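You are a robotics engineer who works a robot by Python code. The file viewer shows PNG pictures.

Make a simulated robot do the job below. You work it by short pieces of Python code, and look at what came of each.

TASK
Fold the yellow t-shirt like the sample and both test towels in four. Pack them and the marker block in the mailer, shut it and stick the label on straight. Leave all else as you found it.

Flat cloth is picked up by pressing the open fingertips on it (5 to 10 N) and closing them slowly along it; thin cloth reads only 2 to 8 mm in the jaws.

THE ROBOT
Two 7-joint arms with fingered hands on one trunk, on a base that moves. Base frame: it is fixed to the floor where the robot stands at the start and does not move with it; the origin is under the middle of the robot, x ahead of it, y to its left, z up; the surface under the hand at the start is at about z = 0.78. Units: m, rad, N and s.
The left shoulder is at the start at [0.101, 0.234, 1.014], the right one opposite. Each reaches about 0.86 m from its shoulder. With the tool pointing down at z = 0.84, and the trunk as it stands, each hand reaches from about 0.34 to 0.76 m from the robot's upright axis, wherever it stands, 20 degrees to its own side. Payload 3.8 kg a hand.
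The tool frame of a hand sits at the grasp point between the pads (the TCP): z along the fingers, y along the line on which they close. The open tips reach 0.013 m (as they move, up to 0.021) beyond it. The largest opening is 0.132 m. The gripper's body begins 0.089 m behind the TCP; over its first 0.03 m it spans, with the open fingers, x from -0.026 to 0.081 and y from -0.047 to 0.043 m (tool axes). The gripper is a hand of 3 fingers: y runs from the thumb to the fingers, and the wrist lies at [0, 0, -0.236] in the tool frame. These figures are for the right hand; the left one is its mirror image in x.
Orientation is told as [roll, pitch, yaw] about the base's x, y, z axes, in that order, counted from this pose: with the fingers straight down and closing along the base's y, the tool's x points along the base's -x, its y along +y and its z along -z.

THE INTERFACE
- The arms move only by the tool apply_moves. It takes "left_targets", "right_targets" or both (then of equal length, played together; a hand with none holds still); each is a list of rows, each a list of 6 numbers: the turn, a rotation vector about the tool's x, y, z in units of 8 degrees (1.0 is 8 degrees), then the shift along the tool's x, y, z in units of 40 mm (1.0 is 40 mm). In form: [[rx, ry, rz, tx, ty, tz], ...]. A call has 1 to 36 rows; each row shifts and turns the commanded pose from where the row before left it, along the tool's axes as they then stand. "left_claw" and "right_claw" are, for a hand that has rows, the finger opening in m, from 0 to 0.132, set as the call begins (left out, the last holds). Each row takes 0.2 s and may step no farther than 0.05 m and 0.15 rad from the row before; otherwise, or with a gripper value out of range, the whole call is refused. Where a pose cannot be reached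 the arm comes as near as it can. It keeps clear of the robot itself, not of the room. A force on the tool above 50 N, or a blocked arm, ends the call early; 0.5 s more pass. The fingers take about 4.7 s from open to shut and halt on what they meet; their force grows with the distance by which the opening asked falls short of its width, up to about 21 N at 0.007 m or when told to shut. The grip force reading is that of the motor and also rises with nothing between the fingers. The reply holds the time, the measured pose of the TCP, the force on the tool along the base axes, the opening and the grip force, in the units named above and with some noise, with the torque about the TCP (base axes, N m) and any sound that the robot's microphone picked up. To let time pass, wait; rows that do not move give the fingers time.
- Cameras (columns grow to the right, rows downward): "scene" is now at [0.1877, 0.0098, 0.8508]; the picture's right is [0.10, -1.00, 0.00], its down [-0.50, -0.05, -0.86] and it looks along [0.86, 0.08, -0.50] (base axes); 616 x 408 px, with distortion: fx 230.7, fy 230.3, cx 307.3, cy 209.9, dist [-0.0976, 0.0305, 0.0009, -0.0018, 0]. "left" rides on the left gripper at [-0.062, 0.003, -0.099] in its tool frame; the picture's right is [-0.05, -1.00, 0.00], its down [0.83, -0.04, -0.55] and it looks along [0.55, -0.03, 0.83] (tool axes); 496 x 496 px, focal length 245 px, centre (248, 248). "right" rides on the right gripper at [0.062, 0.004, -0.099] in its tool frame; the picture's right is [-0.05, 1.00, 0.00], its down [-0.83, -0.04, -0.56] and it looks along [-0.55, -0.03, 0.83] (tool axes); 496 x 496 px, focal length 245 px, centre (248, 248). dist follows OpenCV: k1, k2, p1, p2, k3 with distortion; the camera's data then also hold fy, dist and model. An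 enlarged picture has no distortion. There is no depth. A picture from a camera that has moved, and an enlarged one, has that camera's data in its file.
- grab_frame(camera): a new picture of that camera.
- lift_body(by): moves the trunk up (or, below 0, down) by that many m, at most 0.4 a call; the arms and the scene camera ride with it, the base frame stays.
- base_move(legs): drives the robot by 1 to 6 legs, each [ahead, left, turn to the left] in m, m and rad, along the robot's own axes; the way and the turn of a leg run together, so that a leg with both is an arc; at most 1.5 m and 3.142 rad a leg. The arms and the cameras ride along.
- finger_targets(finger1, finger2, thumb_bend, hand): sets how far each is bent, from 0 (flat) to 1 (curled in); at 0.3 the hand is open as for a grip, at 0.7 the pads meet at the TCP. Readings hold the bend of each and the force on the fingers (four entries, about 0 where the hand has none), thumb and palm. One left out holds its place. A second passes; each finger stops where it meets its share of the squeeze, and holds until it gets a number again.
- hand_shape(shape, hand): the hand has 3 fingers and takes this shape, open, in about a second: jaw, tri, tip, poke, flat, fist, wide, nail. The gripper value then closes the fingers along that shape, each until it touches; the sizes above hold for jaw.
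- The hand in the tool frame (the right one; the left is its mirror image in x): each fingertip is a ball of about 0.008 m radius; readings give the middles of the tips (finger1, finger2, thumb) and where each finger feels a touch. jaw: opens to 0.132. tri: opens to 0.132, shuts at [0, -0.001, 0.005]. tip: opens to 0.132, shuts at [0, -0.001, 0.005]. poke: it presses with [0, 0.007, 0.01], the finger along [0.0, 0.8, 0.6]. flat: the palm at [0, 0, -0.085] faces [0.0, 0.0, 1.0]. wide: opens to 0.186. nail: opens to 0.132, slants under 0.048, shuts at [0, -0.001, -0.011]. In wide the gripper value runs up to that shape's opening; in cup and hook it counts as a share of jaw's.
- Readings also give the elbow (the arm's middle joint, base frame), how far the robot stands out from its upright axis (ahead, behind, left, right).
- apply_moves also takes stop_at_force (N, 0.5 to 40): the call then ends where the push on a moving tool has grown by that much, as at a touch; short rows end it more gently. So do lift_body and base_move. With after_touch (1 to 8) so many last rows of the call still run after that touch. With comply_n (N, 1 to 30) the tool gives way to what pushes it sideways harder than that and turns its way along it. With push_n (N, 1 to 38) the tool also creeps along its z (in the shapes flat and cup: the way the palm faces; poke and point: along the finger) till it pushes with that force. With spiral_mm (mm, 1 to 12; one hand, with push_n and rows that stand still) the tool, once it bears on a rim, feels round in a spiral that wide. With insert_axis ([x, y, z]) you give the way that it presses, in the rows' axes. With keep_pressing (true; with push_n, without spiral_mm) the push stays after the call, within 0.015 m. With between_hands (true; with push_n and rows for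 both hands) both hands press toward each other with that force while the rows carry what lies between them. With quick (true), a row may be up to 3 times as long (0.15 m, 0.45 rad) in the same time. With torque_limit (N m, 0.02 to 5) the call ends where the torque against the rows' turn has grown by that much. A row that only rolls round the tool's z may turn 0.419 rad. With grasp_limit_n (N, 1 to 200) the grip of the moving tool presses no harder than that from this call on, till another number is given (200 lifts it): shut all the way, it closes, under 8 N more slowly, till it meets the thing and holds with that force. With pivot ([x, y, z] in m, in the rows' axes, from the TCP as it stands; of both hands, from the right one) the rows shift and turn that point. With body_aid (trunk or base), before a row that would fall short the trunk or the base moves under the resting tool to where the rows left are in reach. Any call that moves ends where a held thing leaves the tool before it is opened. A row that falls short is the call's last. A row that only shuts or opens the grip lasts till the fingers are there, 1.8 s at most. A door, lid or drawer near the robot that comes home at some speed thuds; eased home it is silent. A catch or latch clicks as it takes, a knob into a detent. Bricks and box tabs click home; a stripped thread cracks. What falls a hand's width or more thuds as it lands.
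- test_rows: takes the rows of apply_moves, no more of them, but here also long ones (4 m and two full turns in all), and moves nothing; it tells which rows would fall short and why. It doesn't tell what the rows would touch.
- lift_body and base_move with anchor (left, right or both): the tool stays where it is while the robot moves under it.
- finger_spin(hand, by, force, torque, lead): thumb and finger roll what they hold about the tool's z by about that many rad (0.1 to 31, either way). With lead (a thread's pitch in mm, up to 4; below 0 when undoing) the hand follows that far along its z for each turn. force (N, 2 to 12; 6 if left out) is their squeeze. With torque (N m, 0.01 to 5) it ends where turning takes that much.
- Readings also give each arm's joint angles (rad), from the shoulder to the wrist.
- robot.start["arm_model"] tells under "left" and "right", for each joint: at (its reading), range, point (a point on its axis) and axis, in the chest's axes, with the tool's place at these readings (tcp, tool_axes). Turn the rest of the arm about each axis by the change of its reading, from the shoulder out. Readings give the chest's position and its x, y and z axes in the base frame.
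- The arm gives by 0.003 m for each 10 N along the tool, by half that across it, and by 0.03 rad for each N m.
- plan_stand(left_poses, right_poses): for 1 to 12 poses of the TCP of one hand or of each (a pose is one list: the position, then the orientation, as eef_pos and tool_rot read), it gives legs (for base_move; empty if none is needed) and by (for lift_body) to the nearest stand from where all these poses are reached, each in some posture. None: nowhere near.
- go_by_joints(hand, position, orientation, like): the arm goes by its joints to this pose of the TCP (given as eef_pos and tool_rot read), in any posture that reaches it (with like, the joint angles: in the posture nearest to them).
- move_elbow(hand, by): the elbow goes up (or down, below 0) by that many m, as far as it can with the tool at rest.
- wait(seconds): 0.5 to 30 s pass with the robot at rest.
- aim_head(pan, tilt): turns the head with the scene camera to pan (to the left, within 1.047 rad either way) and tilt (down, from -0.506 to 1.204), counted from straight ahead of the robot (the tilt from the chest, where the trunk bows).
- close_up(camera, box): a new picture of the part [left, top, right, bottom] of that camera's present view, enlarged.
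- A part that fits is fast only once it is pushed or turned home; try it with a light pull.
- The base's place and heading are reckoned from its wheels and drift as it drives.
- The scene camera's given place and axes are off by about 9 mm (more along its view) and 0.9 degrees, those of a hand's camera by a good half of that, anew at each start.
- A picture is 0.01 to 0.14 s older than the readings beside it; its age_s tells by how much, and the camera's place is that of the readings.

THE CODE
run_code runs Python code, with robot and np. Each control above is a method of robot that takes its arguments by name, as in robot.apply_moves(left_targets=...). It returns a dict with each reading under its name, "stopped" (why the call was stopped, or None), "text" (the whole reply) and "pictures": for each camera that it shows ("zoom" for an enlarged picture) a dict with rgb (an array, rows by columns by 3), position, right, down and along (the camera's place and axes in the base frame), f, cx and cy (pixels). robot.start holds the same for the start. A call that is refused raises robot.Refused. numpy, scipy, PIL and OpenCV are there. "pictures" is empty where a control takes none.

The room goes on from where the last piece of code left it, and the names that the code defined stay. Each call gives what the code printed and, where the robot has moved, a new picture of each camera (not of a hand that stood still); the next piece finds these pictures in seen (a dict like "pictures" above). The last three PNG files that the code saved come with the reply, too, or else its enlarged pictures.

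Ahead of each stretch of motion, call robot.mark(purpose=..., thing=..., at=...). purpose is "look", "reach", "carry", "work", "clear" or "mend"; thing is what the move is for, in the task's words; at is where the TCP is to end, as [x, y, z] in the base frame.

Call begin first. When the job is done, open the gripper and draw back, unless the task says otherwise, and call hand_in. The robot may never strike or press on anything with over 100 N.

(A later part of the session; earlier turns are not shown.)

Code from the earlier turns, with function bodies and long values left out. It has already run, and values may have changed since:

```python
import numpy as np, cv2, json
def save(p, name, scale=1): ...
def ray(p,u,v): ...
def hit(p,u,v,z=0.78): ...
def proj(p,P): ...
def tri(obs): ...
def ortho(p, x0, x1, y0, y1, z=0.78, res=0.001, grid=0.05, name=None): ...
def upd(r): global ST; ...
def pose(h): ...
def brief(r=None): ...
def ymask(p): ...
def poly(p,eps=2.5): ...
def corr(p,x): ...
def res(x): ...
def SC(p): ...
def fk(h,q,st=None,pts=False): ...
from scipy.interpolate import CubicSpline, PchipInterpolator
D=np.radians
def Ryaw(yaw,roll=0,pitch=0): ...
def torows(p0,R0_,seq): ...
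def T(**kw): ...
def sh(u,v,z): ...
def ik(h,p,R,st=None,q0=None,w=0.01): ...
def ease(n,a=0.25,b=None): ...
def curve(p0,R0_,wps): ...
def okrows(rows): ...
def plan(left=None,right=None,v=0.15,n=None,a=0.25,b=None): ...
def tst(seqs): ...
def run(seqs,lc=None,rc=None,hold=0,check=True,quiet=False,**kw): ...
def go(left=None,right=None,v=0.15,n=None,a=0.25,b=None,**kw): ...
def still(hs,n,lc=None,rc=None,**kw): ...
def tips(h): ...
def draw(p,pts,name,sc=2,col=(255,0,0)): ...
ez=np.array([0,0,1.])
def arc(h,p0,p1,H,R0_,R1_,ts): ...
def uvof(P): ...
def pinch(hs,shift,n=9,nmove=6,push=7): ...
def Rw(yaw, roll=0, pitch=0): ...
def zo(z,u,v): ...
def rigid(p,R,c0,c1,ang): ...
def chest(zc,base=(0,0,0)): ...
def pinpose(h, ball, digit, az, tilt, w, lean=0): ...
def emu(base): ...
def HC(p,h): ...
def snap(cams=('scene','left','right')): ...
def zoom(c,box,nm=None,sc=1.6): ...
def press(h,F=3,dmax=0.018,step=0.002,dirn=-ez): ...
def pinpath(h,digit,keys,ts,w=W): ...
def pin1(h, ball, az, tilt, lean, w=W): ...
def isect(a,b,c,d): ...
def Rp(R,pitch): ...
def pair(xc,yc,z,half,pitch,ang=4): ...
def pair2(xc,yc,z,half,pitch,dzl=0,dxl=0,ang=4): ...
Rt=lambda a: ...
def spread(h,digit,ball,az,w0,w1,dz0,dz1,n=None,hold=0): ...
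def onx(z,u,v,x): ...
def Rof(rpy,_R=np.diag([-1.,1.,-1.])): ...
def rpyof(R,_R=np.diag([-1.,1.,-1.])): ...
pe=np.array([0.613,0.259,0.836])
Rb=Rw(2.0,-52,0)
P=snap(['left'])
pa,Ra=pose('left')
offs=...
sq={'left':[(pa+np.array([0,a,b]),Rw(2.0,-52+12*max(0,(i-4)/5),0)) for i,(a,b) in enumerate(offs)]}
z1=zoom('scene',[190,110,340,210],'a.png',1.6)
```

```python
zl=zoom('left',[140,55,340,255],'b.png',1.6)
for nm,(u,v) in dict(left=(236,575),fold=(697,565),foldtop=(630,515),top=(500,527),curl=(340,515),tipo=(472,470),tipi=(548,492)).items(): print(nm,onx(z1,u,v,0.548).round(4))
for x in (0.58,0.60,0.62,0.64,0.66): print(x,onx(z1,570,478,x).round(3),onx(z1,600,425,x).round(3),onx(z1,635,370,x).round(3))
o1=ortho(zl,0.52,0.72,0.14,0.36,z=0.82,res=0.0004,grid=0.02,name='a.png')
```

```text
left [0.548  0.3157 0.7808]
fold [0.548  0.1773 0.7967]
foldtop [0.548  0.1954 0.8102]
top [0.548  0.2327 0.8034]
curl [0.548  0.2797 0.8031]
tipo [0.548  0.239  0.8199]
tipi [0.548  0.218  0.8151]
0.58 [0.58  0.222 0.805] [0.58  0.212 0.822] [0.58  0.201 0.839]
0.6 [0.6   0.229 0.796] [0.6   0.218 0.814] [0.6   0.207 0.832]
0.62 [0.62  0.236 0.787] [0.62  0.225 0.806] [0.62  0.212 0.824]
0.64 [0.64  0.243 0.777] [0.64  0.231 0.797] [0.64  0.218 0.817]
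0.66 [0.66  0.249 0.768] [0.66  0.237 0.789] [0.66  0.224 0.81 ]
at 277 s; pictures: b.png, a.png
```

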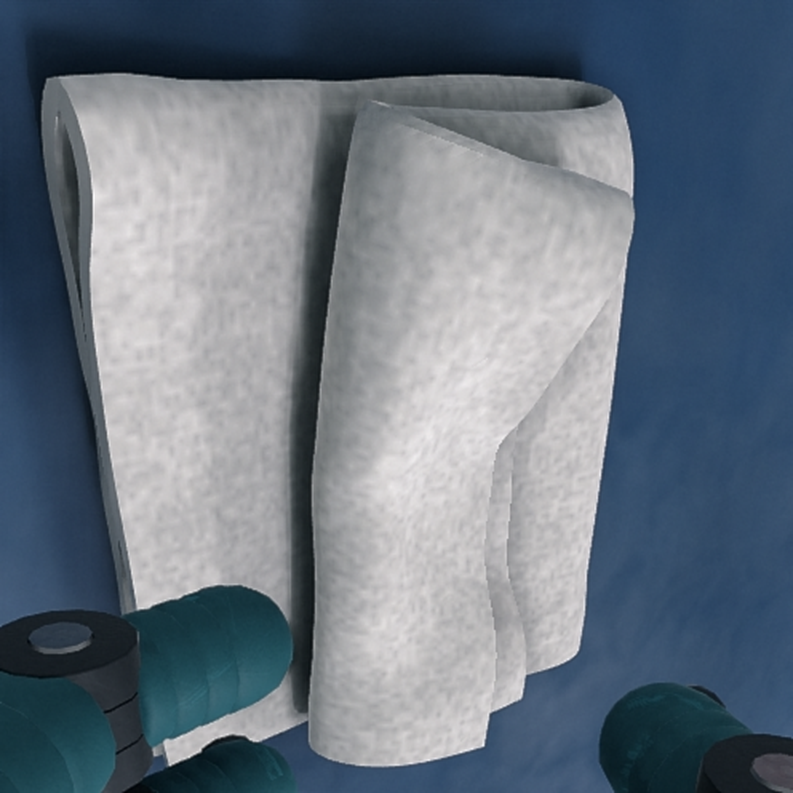

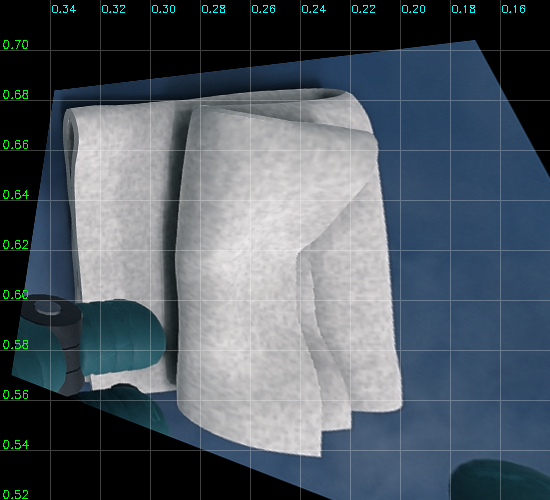

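```python
ww=0.07
keys=np.array([(0.626,0.203,0.828),(0.626,0.216,0.8145),(0.625,0.240,0.8110),(0.623,0.268,0.8115),(0.620,0.296,0.8130),(0.617,0.322,0.8130),(0.615,0.340,0.822),(0.613,0.342,0.85)])
f=PchipInterpolator(np.linspace(0,1,len(keys)),keys)
LP=[pinpose('left',k,'thumb',92,20,ww) for k in f(np.linspace(0,1,20))]
robot.mark(purpose='work',thing='grey test towel',at=list(map(float,LP[-4][0])))
up=pinpose('left',(0.625,0.205,0.875),'thumb',92,8,ww)
s1=plan(left=[(up[0],None),LP[0]],n=11,b=0.1)
sq={'left':s1['left']+LP[1:]}
print(tst(sq))
for p,R in s1['left']: print((p+R@np.array([0,-(ww/2+.0088),.004])).round(3),(p+R@np.array([0,(ww/2+.0088),.004])).round(3))
r=run(sq,lc=ww)
z1=zoom('scene',[190,110,340,210],'a.png',1.6)
```

```text
['every row is in reach']
[0.617 0.276 0.925] [0.613 0.343 0.868]
[0.622 0.238 0.92 ] [0.618 0.304 0.864]
[0.625 0.212 0.915] [0.622 0.279 0.859]
[0.625 0.207 0.904] [0.622 0.281 0.858]
[0.626 0.204 0.893] [0.622 0.283 0.857]
[0.626 0.201 0.882] [0.623 0.285 0.858]
[0.626 0.2   0.871] [0.623 0.286 0.858]
[0.626 0.199 0.86 ] [0.623 0.287 0.859]
[0.626 0.2   0.849] [0.623 0.287 0.86 ]
[0.626 0.202 0.839] [0.623 0.286 0.862]
[0.626 0.203 0.833] [0.623 0.285 0.863]
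t=283.6 stop=None base=[-0.0028, 0.0826, 0.067] chest=[0.0222, 0.0815, 1.1199]
 l p=[0.6117, 0.382, 0.8742] rpy=[20.1  0.2  1.8] F=[-0.2, -0.5, 0.7] w=0.0693 g=0.0 ff=[0.0, 0.0, 0.0, 0.1, 0.0, 0.1] q=[1.922, 0.801, -1.62, 1.061, -1.611, 1.559, -0.939]
 r p=[0.6099, -0.1092, 0.9178] rpy=[-0.1 -0.2 -0.2] F=[-0.4, 0.2, -0.4] w=0.0364 g=0.0 ff=[0.0, 0.0, 0.1, 0.0, 0.0, 0.0] q=[1.81, 1.023, -1.285, 1.314, 1.646, -1.571, -0.803]
at 284 s; pictures: scene, left, a.png
```

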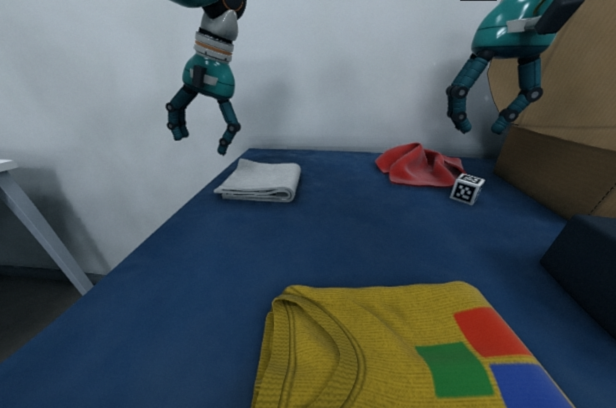

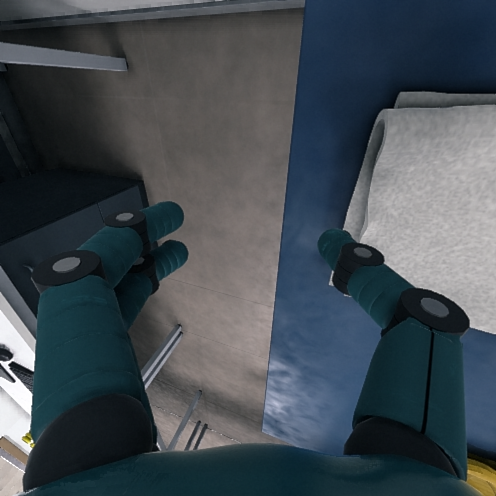

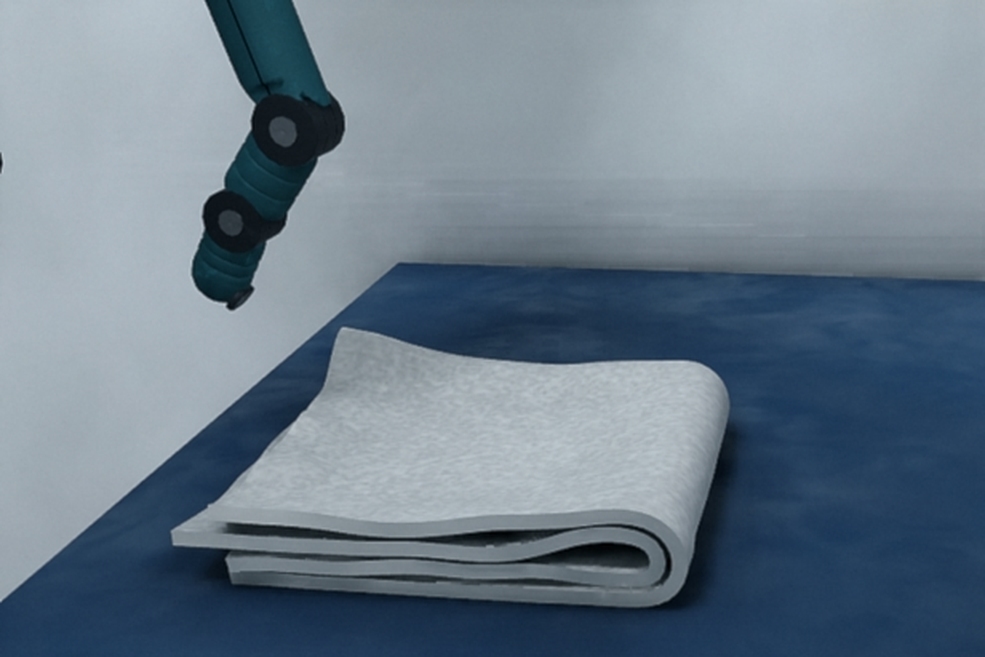

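```python
zr=zoom('right',[170,170,390,370],'a.png',2.0)
zs_=zoom('scene',[365,125,495,210],'b.png',1.8)
P=snap(['right','scene'])
o1=ortho(P['right'],0.55,0.92,-0.28,0.10,z=0.79,res=0.0005,name='c.png')
```

```text
at 284 s; pictures: a.png, b.png, c.png
```

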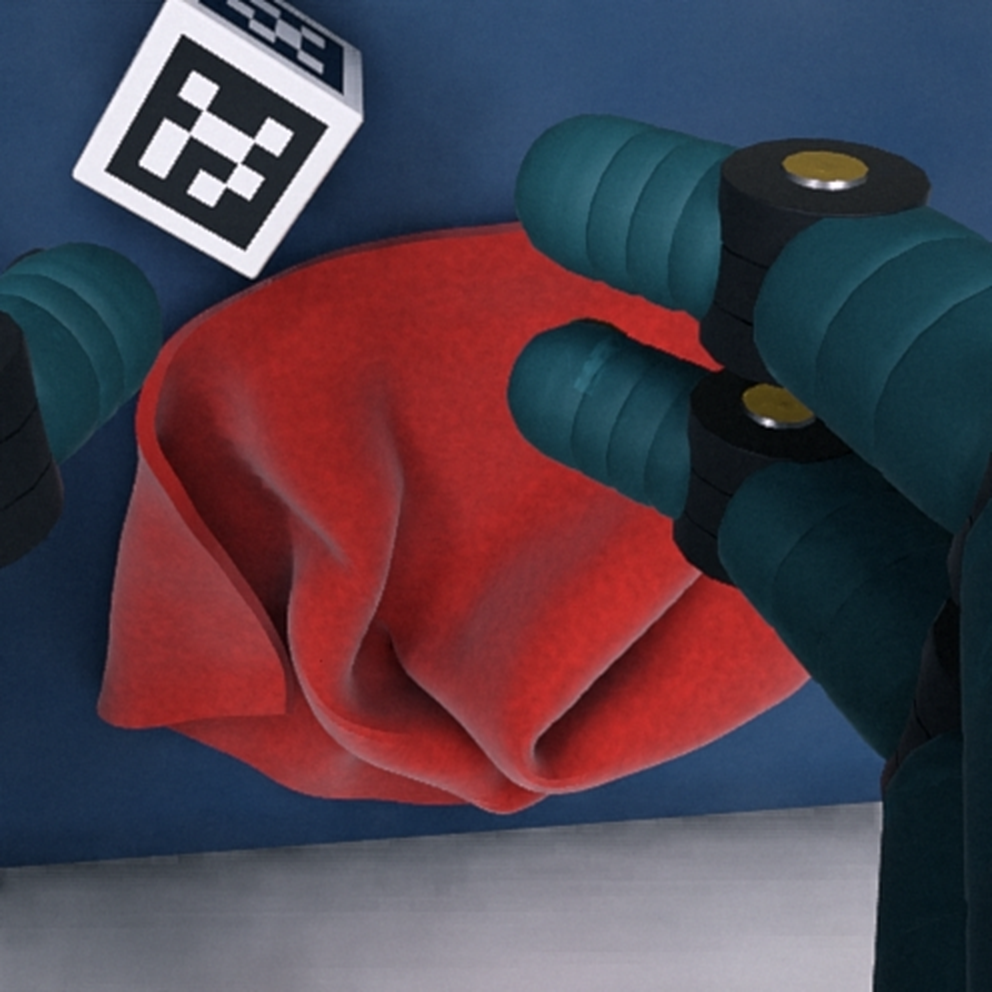

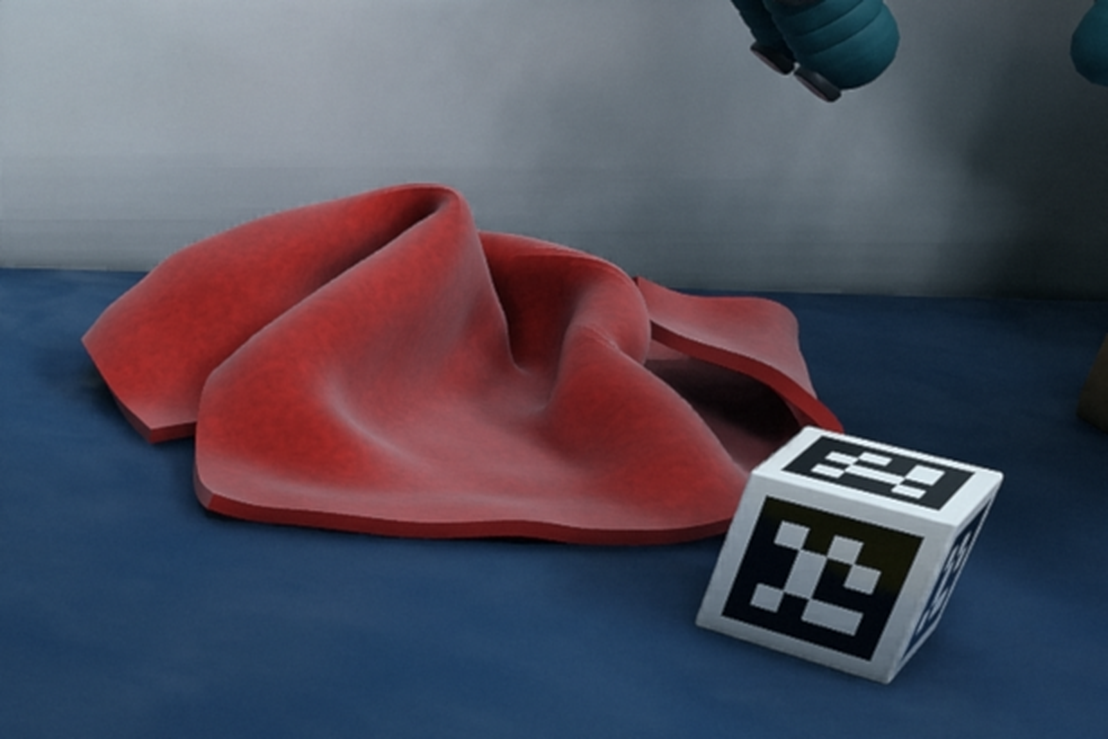

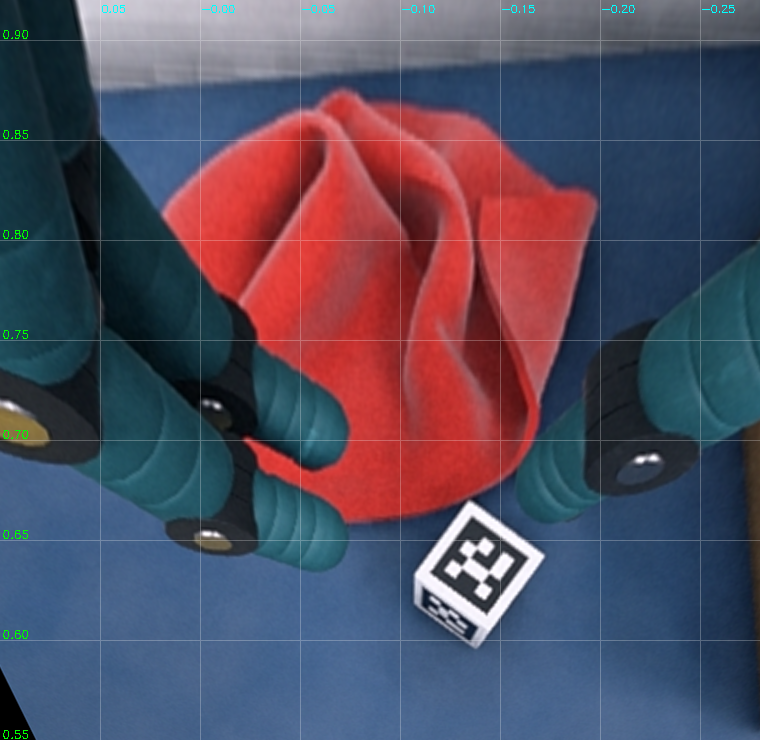

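```python
Ra=Ryaw(2.0)
pa=np.array([0.612,0.254,0.823]);pb=np.array([0.287,0.266,0.815])
print(T(left=[(pa+ez*0.03,Ra),(pa,Ra),((pa+pb)/2,Ra),(pb,Ryaw(4)),(pb+ez*0.06,Ryaw(4))]))
robot.mark(purpose='reach',thing='grey test towel',at=list(map(float,pa)))
r=go(left=[(np.array([0.612,0.30,0.866]),None),(pa+ez*0.012,Ra),(pa,Ra)],n=9)
r=press('left',F=2.0,dmax=0.014)
```

```text
every row is in reach
left fingertips at the last pose, as now bent (base frame): [[0.296, 0.309, 0.87], [0.272, 0.308, 0.87], [0.29, 0.222, 0.871]]
t=285.9 stop=None base=[-0.0028, 0.0825, 0.067] chest=[0.0222, 0.0816, 1.1199]
 l p=[0.6123, 0.254, 0.8224] rpy=[-0.2  0.1  2.2] F=[-0.3, -0.3, 0.5] w=0.0693 g=0.1 ff=[0.1, 0.0, 0.2, 0.0, 0.0, 0.0] q=[1.806, 0.686, -1.459, 1.028, -1.487, 1.381, -0.881]
 r p=[0.6099, -0.1092, 0.9179] rpy=[-0.1 -0.2 -0.2] F=[-0.5, -0.1, -0.2] w=0.0364 g=0.1 ff=[0.0, 0.0, 0.0, 0.1, 0.0, 0.0] q=[1.81, 1.023, -1.285, 1.316, 1.646, -1.571, -0.803]
t=287.6 stop=stopped in row 6 (left hand): the force on the tool changed by as much as was asked; the commanded pose now lies on the row's line, as far along as the tool got base=[-0.0028, 0.0826, 0.067] chest=[0.0222, 0.0816, 1.1199]
 l p=[0.612, 0.2539, 0.8143] rpy=[-0.1  0.1  2.1] F=[-0.3, -0.1, 2.2] w=0.0693 g=0.1 ff=[0.0, 0.1, 0.0, 0.0, 0.1, 0.0] q=[1.796, 0.679, -1.461, 1.021, -1.494, 1.37, -0.883]
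 r p=[0.6098, -0.1091, 0.9176] rpy=[-0.1 -0.2 -0.2] F=[-0.6, -0.1, -0.2] w=0.0364 g=0.1 ff=[0.0, 0.0, 0.0, 0.2, 0.1, 0.1] q=[1.81, 1.023, -1.285, 1.314, 1.646, -1.571, -0.803]
at 288 s; pictures: scene, left
```

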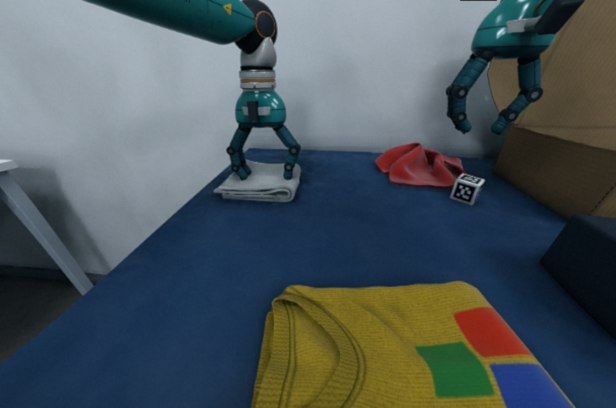

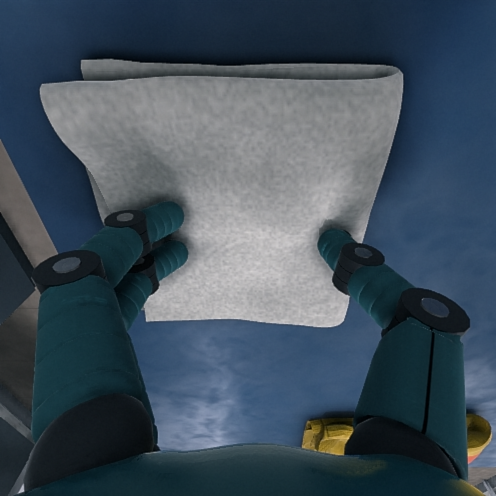

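```python
p,R=pose('left')
pb=np.array([0.287,0.263,p[2]])
robot.mark(purpose='carry',thing='grey test towel',at=list(map(float,pb)))
r=go(left=[(pb,R)],n=20,push_n=3)
```

```text
t=292.1 stop=None base=[-0.0028, 0.0826, 0.067] chest=[0.0221, 0.0816, 1.1199]
 l p=[0.2869, 0.2637, 0.8106] rpy=[-0.1  0.   2.2] F=[0.7, -0.3, 2.5] w=0.0706 g=0.1 ff=[0.1, 0.0, 0.1, 0.0, 0.1, 0.0] q=[1.635, 1.189, -1.497, 2.492, -1.84, 1.344, 0.099]
 r p=[0.6099, -0.1091, 0.9178] rpy=[-0.1 -0.2 -0.2] F=[-0.4, -0.1, -0.3] w=0.0364 g=0.0 ff=[0.0, 0.0, 0.0, 0.0, 0.0, 0.0] q=[1.81, 1.023, -1.285, 1.316, 1.646, -1.571, -0.803]
at 292 s; pictures: scene, left
```

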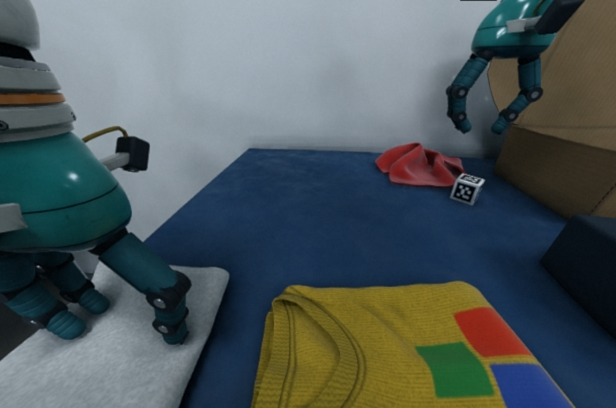

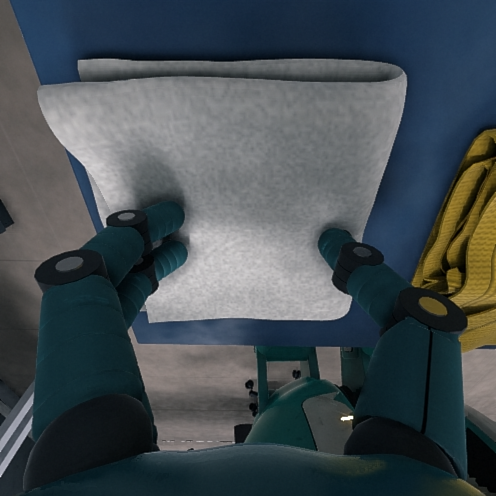

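```python
p,R=pose('left')
LH=(np.array([0.69,0.075,0.885]),Rw(92,-15,-22));RH=(np.array([0.675,-0.05,0.885]),Rw(92,15,-18))
print(LH[1][:,2].round(2),RH[1][:,2].round(2))
sq=plan(left=[(p+ez*0.03,R),(np.array([0.42,0.22,0.89]),None),LH],right=[RH],n=18)
print(tst(sq))
robot.mark(purpose='reach',thing='red test towel',at=[0.73,0.02,0.80])
r=run(sq,lc=0.036)
zl=zoom('left',[120,60,400,340],'a.png',1.8)
zr=zoom('right',[100,60,380,340],'b.png',1.8)
```

```text
[ 0.36 -0.26 -0.9 ] [ 0.3   0.26 -0.92]
['every row is in reach']
t=296.7 stop=None base=[-0.0028, 0.0826, 0.067] chest=[0.0221, 0.0816, 1.1207]
 l p=[0.6905, 0.0737, 0.8833] rpy=[-21.8  14.4  86.1] F=[-0.5, -0.2, 0.6] w=0.0356 g=0.1 ff=[0.1, 0.0, 0.1, 0.0, 0.0, 0.0] q=[1.854, 0.417, -1.278, 0.878, -1.698, 1.086, 0.778]
 r p=[0.6754, -0.0494, 0.8846] rpy=[-18.9 -13.5  96.7] F=[-0.3, -0.2, -0.3] w=0.0364 g=0.1 ff=[0.1, 0.1, 0.1, 0.0, 0.0, 0.0] q=[1.665, 0.991, -1.199, 1.333, 1.517, -1.133, -2.438]
at 297 s; pictures: scene, right, left, a.png, b.png
```

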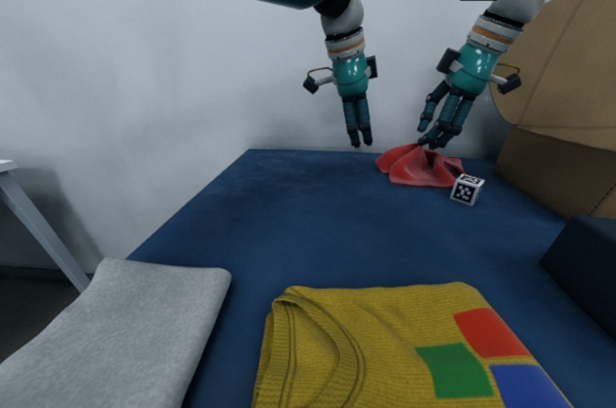

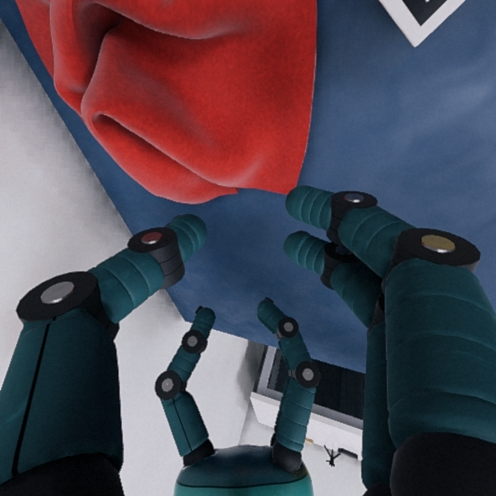

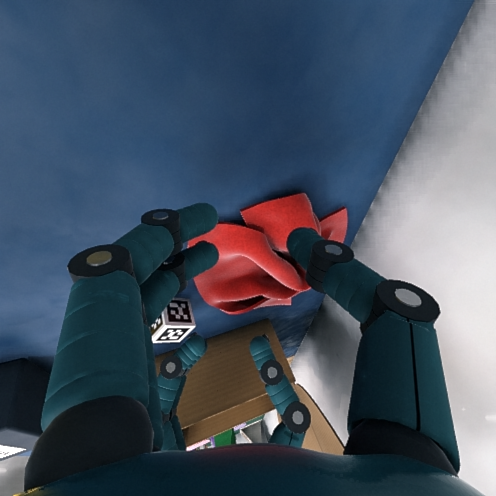

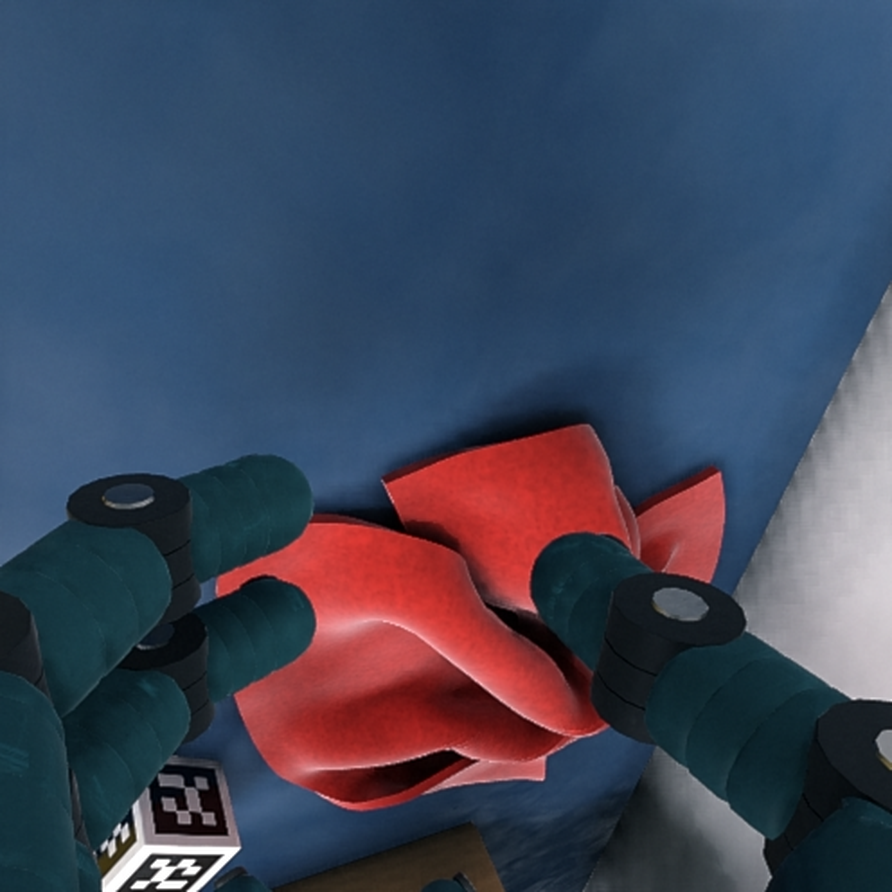

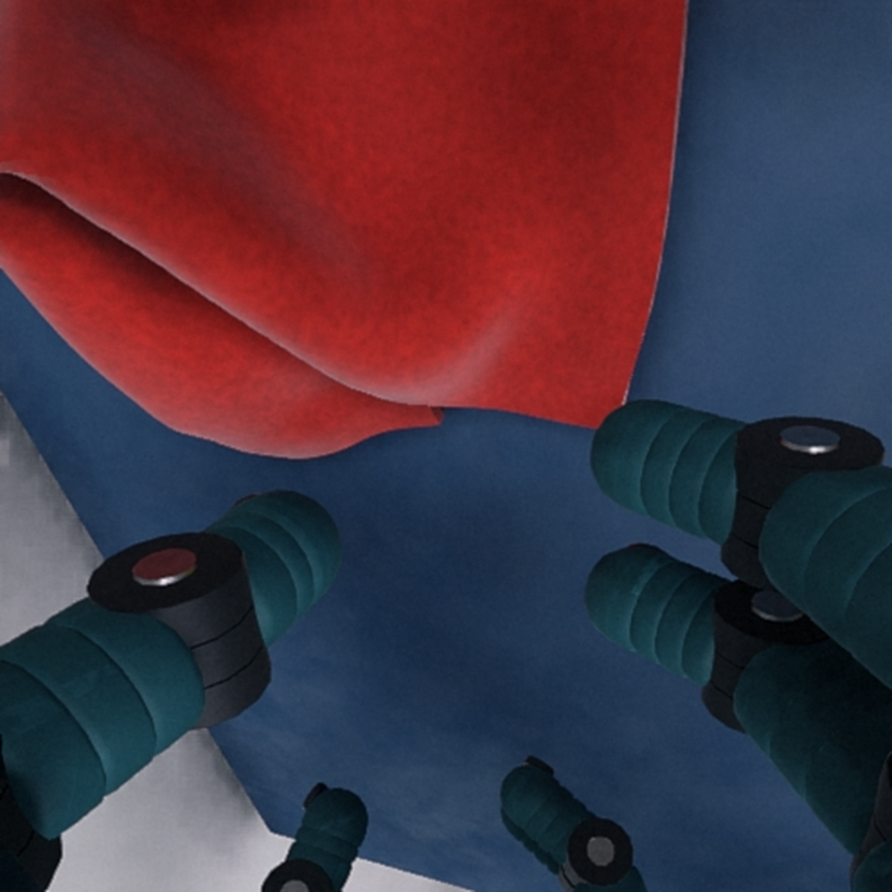

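```python
zs_=zoom('scene',[365,125,495,210],'b.png',1.8)
def tz(*a): return tri([(z,u/z['sc'],v/z['sc']) for z,u,v in a])
def hz(z,u,v,h): return hit(z,u/z['sc'],v/z['sc'],h)
print('b',tz((zl,383,478),(zr,441,420),(zs_,150,432)))
print('b2',tz((zl,590,425),(zs_,83,340)))
print('a',hz(zr,615,432,0.785),hz(zl,214,585,0.785),hz(zs_,210,497,0.785))
print('c',hz(zl,720,468,0.785))
oo=[ortho(z,0.62,0.88,-0.12,0.10,z=h,res=0.0005,grid=0.02) for z,h in((zl,0.795),(zr,0.79))]
save(np.hstack(oo),'a.png',1.3)
```

```text
b (array([0.7211, 0.0084, 0.7831]), [3.8947439531339016, 5.423553385739907, 2.252897038047616])
b2 (array([0.7859, 0.0233, 0.7907]), [3.276108499920055, 3.175516660103371])
a [ 0.6668 -0.0015  0.785 ] [ 0.6691 -0.0217  0.785 ] [ 0.6727 -0.0011  0.785 ]
c [ 0.8562 -0.0145  0.785 ]
at 297 s; pictures: b.png, a.png
```

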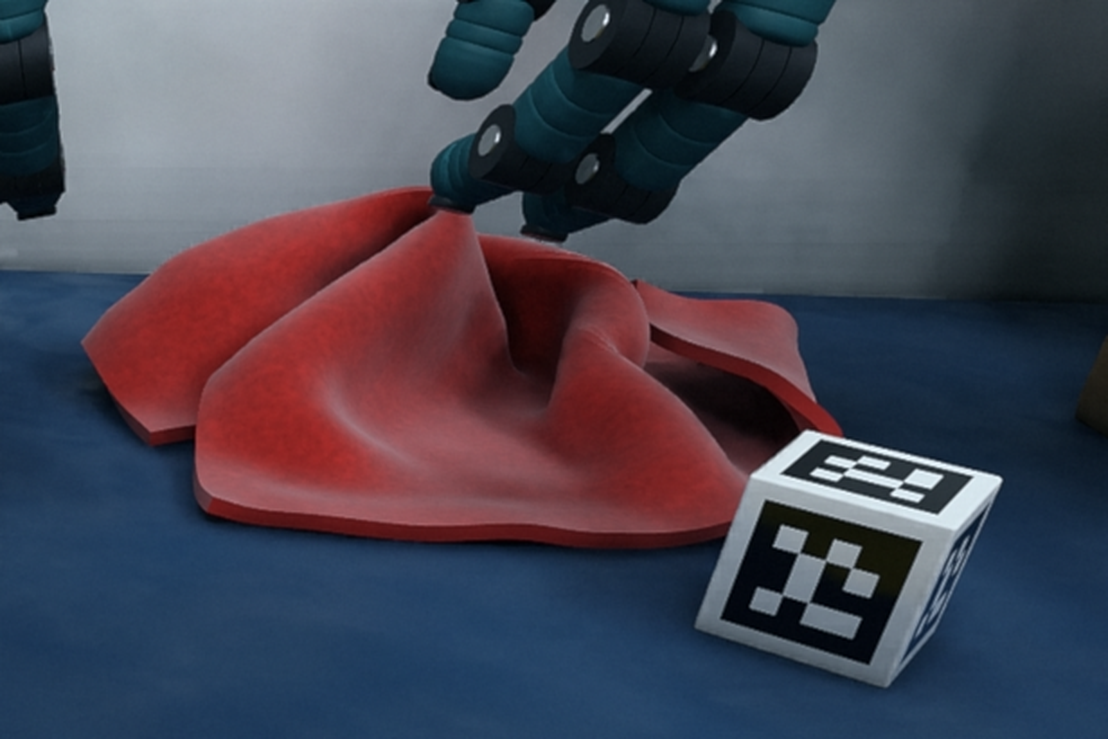

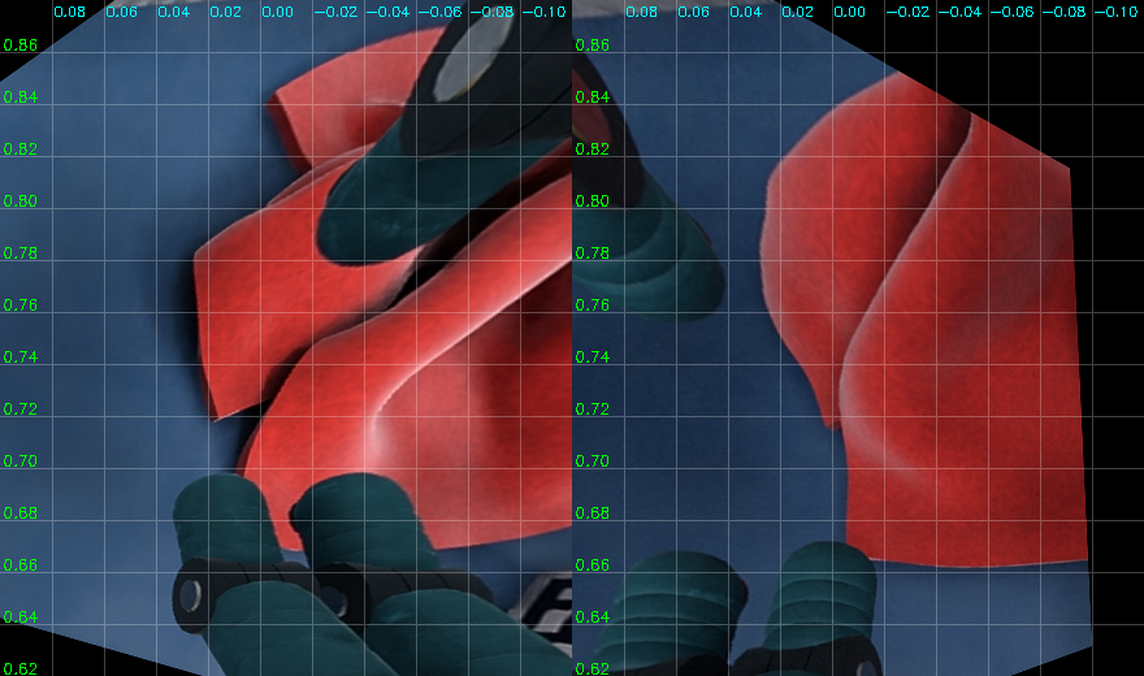

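```python
def pinR(h,ball,az,tilt,lean,side,w=0.0):
    # pose with the finger on the given side (+1 left, -1 right of az) at ball
    p,R=pinpose(h,ball,'fingers',az,tilt,w,lean);e=R[:,0]*0.012
    n=np.array([-np.sin(D(az)),np.cos(D(az)),0])
    if e@n*side<0: e=-e
    return p-e,R
A0=pinR('right',(0.684,-0.027,0.803),0,18,22,-1)
B0=pinR('left',(0.749,-0.001,0.815),-27,28,0,-1)
A1=(A0[0]-ez*0.012,A0[1]);B1=(B0[0]-ez*0.024,B0[1])
print(A0,B0)
print(T(left=[B0,B1],right=[A0,A1]))
for az,tl,ln in((-27,28,-5),(-20,28,-5),(-35,28,0),(-35,32,0)):
    B=pinR('left',(0.749,-0.001,0.792),az,tl,ln,-1);print(az,tl,ln,T(left=[(B[0]+ez*0.02,B[1]),B],right=[A0,A1]).split('\n')[0])
```

```text
(array([ 0.6903, -0.0185,  0.8141]), array([[-0.    , -0.9511,  0.309 ],
       [-0.9272,  0.1158,  0.3563],
       [-0.3746, -0.2865, -0.8818]])) (array([0.7589, 0.0074, 0.8279]), array([[-0.454 , -0.7867,  0.4183],
       [-0.891 ,  0.4008, -0.2131],
       [-0.    , -0.4695, -0.8829]]))
left hand would fall short: row 1, 2 (row 1: the arm is stretched; short by 0.057 m and 0.244 rad; the last pose is in reach with the trunk moved by -0.2 m; with body_aid the robot looks for a place from which the rows are in reach)
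left fingertips at the last pose, as now bent (base frame): [[0.746, 0.028, 0.788], [0.735, 0.006, 0.788], [0.782, -0.004, 0.814]]
right fingertips at the last pose, as now bent (base frame): [[0.667, -0.025, 0.786], [0.667, -0.003, 0.795], [0.717, -0.02, 0.807]]
-27 28 -5 left hand would fall short: row 1, 2 (row 1: the arm is stretched; short by 0.06 m and 0.227 rad; the last pose is in reach with the trunk moved by -0.25 m; with body_aid the robot looks for a place from which the rows are in reach)
-20 28 -5 left hand would fall short: row 1, 2 (row 1: the arm is stretched; short by 0.057 m and 0.157 rad; the last pose is in reach with the trunk moved by -0.2 m; with body_aid the robot looks for a place from which the rows are in reach)
-35 28 0 left hand would fall short: row 1, 2 (row 1: the arm is stretched; short by 0.062 m and 0.314 rad; no clear posture reaches the last pose from here; it does with the base 0.1 m ahead and 0.0 to the left and the trunk moved by -0.15; with body_aid the robot looks for a place from which the rows are in reach)
-35 32 0 left hand would fall short: row 1, 2 (row 1: the arm is stretched; short by 0.05 m and 0.262 rad; the last pose is in reach with the trunk moved by -0.15 m; with body_aid the robot looks for a place from which the rows are in reach)
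at 297 s; pictures: scene
```

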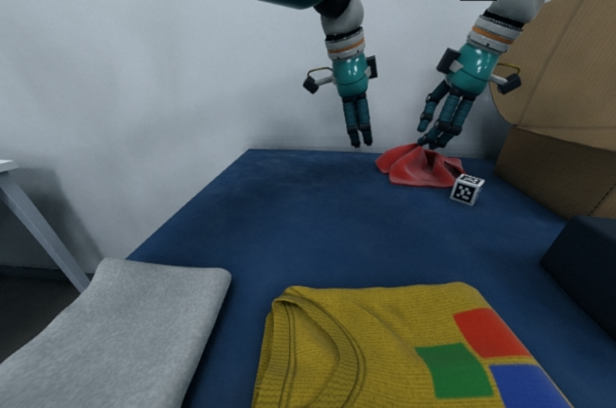

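```python
A0=pinpose('right',(0.685,-0.031,0.801),'fingers',0,18,0.0,3)
Bh=pinR('left',(0.68,0.13,0.865),-27,28,-5,-1)
robot.mark(purpose='reach',thing='red test towel',at=list(map(float,A0[0])))
sq=plan(left=[Bh],right=[(A0[0]+np.array([-0.004,0,0.02]),A0[1]),A0],n=9)
print(tst(sq))
r=run(sq,lc=0.004,rc=0.004)
r=press('right',F=2.5,dmax=0.016)
print(tips('right'))
```

```text
['every row is in reach']
t=298.8 stop=None base=[-0.0028, 0.0826, 0.067] chest=[0.0221, 0.0815, 1.12]
 l p=[0.6898, 0.1398, 0.8774] rpy=[-28.3   5.3  63. ] F=[-0.4, -0.1, 0.5] w=0.0039 g=0.1 ff=[0.0, 0.0, 0.0, 0.1, 0.2, 0.0] q=[1.78, 0.63, -1.279, 1.096, -1.696, 1.014, 0.349]
 r p=[0.6908, -0.0313, 0.8085] rpy=[-17.8  -3.1  89.8] F=[-0.4, 0.0, -0.1] w=0.0056 g=0.0 ff=[0.0, 0.0, 0.1, 0.0, 0.0, 0.0] q=[1.686, 0.775, -1.349, 1.147, 1.332, -1.141, -2.26]
t=301.1 stop=stopped in row 8 (right hand): the force on the tool changed by as much as was asked; the commanded pose now lies on the row's line, as far along as the tool got base=[-0.0028, 0.0826, 0.067] chest=[0.0218, 0.0814, 1.12]
 l p=[0.6892, 0.1392, 0.8769] rpy=[-28.3   5.4  63. ] F=[-0.5, -0.3, 0.7] w=0.0038 g=0.0 ff=[0.0, 0.0, 0.0, 0.1, 0.0, 0.1] q=[1.778, 0.628, -1.278, 1.094, -1.696, 1.014, 0.351]
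 r p=[0.6912, -0.0311, 0.7967] rpy=[-17.9  -3.1  89.8] F=[-0.1, -0.4, 2.1] w=0.0043 g=0.1 ff=[0.0, 0.0, 0.0, 0.1, 0.0, 0.0] q=[1.669, 0.761, -1.351, 1.129, 1.318, -1.124, -2.264]
[[ 0.6838 -0.0425  0.7889]
 [ 0.6831 -0.0184  0.79  ]
 [ 0.7032 -0.0309  0.7965]]
at 301 s; pictures: scene, right, left
```

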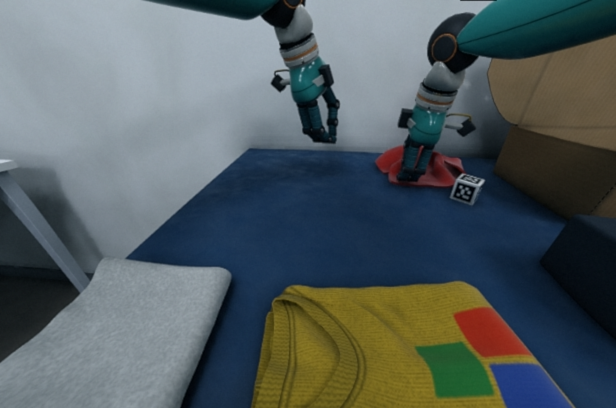

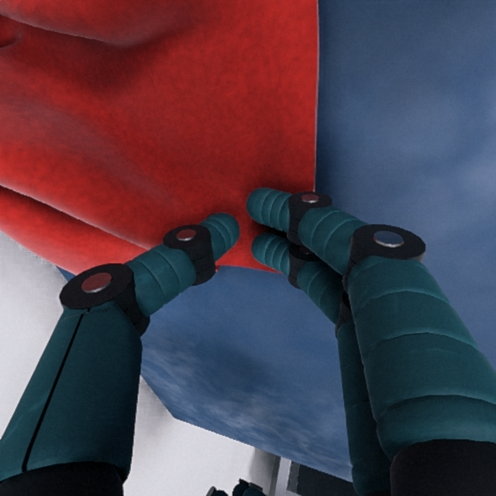

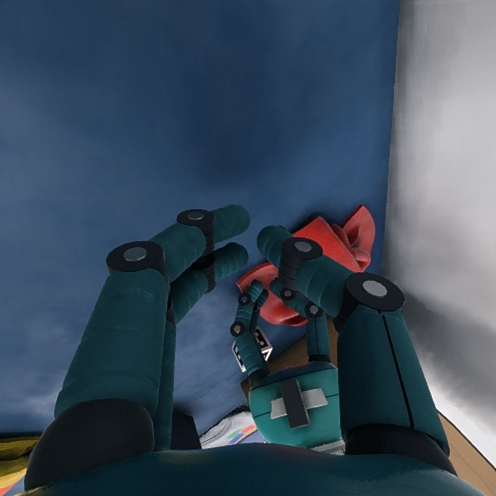

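```python
p,R=pose('right')
pe=p+np.array([-0.055,0.115,-0.0008])
Bh=pinR('left',(0.685,0.16,0.85),-27,28,-5,-1)
robot.mark(purpose='work',thing='red test towel',at=list(map(float,pe)))
sq=plan(left=[(Bh[0]+np.array([0.003,0.012,0.005]),None),Bh],right=[(p+np.array([-0.004,0.05,-0.0008]),R),(p+np.array([-0.025,0.095,-0.0008]),R),(pe,R)],n=13)
print(tst(sq))
r=run(sq)
zl=zoom('left',[140,100,420,380],'a.png',1.8)
zs_=zoom('scene',[300,125,480,225],'b.png',1.8)
```

```text
['every row is in reach']
t=304.2 stop=None base=[-0.0028, 0.0826, 0.067] chest=[0.0221, 0.0813, 1.1195]
 l p=[0.695, 0.1691, 0.8615] rpy=[-27.9   4.9  63.1] F=[-0.5, -0.1, 0.7] w=0.0038 g=0.1 ff=[0.1, 0.0, 0.0, 0.0, 0.0, 0.0] q=[1.744, 0.663, -1.272, 1.079, -1.682, 1.0, 0.283]
 r p=[0.6358, 0.0837, 0.7969] rpy=[-18.2  -3.1  89.9] F=[0.8, -0.6, 3.6] w=0.0048 g=0.1 ff=[0.0, 0.0, 0.1, 0.0, 0.0, 0.0] q=[1.73, 0.595, -1.395, 1.251, 1.218, -1.199, -1.951]
at 304 s; pictures: scene, right, left, a.png, b.png
```

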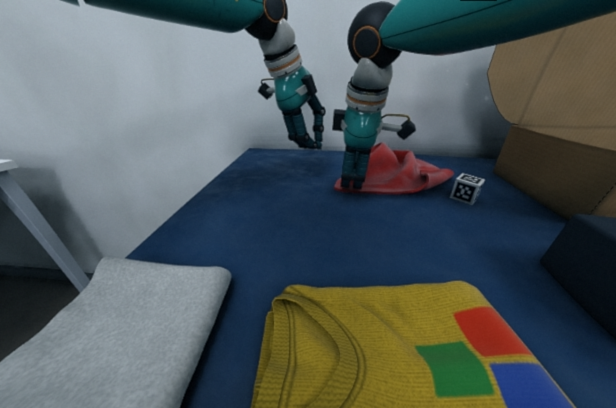

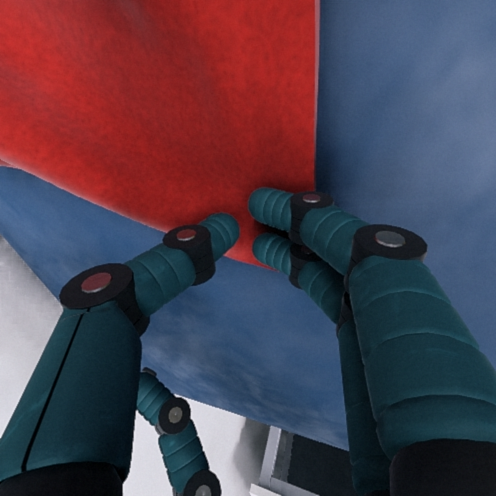

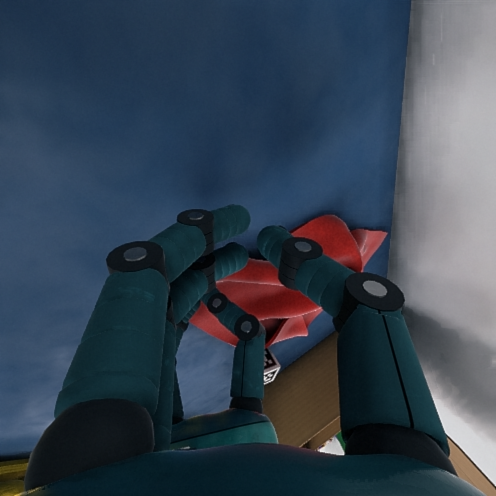

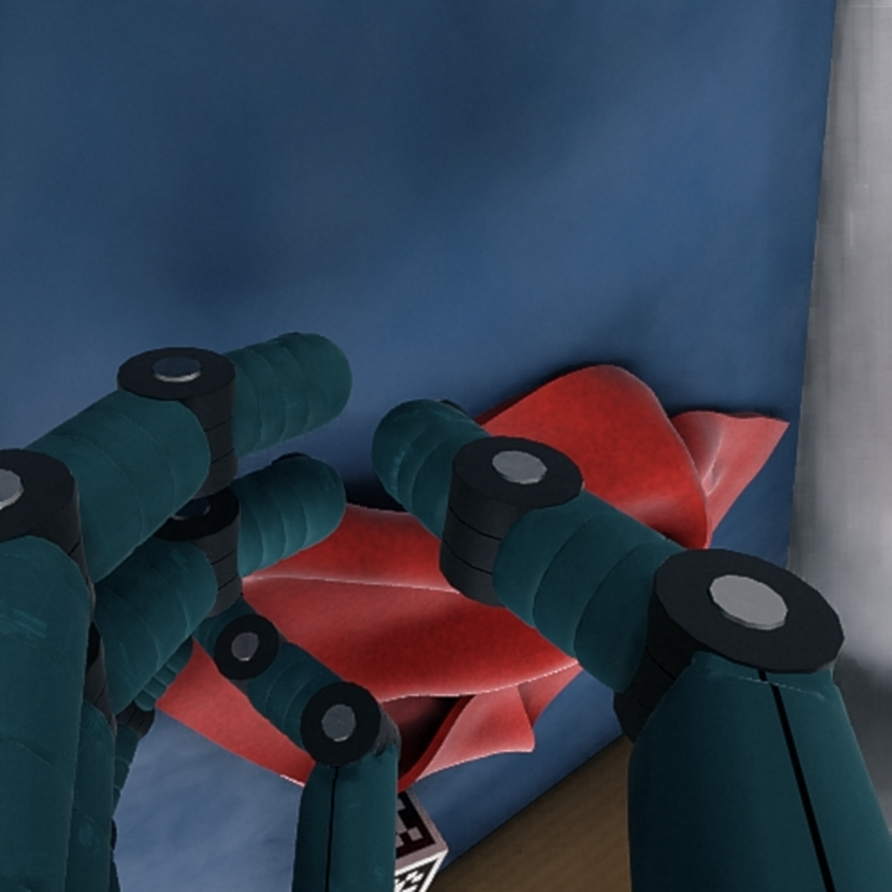

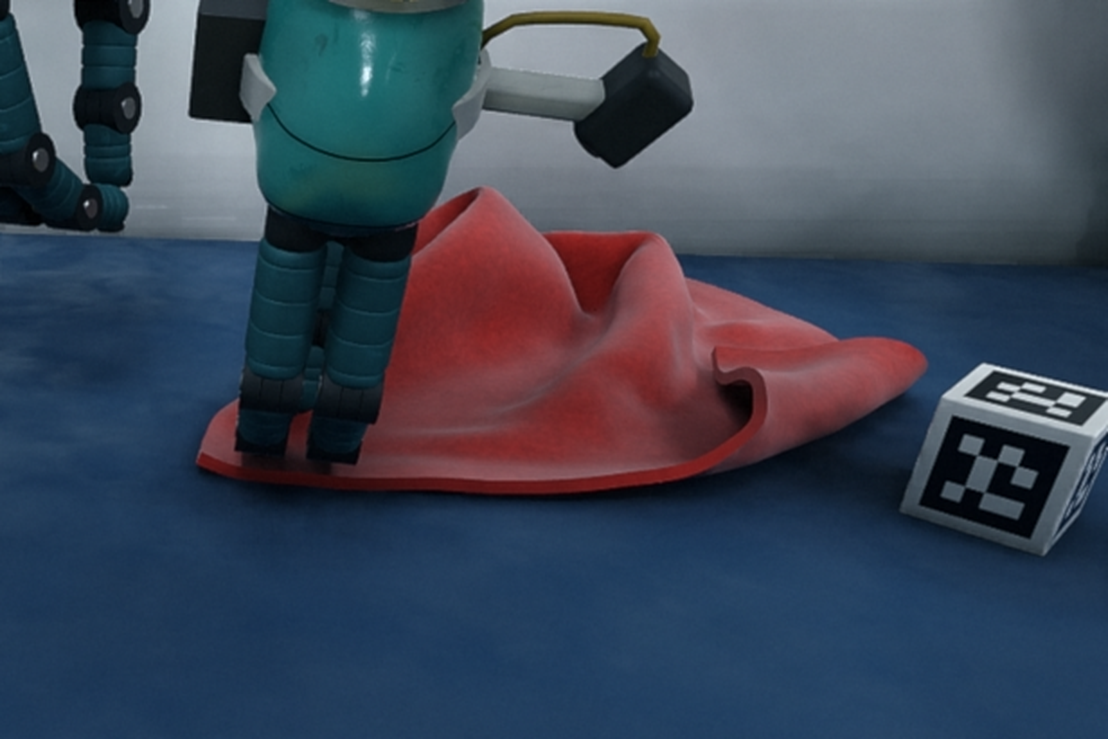

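```python
P=snap()
oo=[ortho(z,0.58,0.90,-0.16,0.18,z=h,res=0.0006,grid=0.02) for z,h in((zl,0.79),(P['right'],0.79))]
save(np.hstack(oo),'a.png',1.0)
print(hz(zl,788,422,0.785),hz(zl,605,366,0.80),hz(zl,482,420,0.79))
```

```text
[ 0.89   -0.0495  0.785 ] [0.7864 0.0765 0.8   ] [0.7479 0.0757 0.79  ]
at 304 s; pictures: a.png
```

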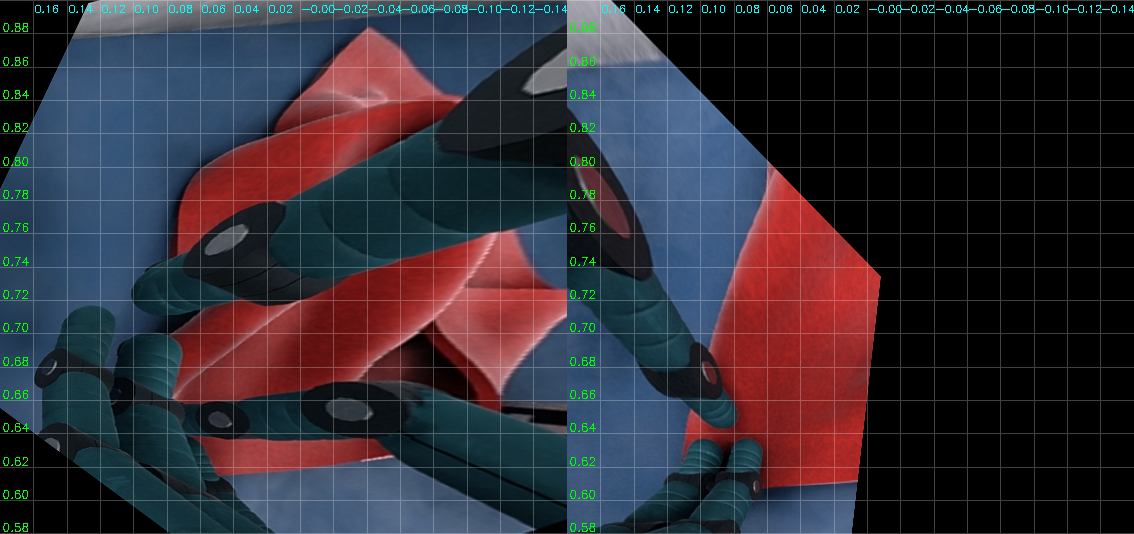

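```python
p,R=pose('right')
ball=tips('right')[:2].mean(0);print(ball)
A1=pinpose('right',(0.525,0.085,ball[2]-0.0005),'fingers',25,18,0.004,3)
Bh=pinR('left',(0.62,0.185,0.85),-27,28,-5,-1)
sq=plan(left=[Bh],right=[A1],n=11)
print(tst(sq))
r=run(sq)
zl=zoom('left',[140,100,420,380],'a.png',1.8)
zs_=zoom('scene',[280,115,480,235],'b.png',1.8)
```

```text
[0.6274 0.0841 0.7894]
['every row is in reach']
t=306.9 stop=None base=[-0.0028, 0.0826, 0.067] chest=[0.0222, 0.0814, 1.1196]
 l p=[0.6307, 0.1944, 0.8627] rpy=[-28.    4.9  63.1] F=[0.0, -0.5, 0.4] w=0.0038 g=0.0 ff=[0.0, 0.0, 0.0, 0.0, 0.0, 0.1] q=[1.688, 0.885, -1.286, 1.494, -1.782, 0.995, 0.513]
 r p=[0.5326, 0.0879, 0.7961] rpy=[-17.8  -2.9 115.1] F=[0.6, -0.4, 3.2] w=0.0041 g=0.1 ff=[0.0, 0.0, 0.1, 0.0, 0.1, 0.0] q=[1.681, 0.775, -1.414, 1.728, 1.18, -1.162, -2.096]
at 307 s; pictures: scene, right, left, a.png, b.png
```

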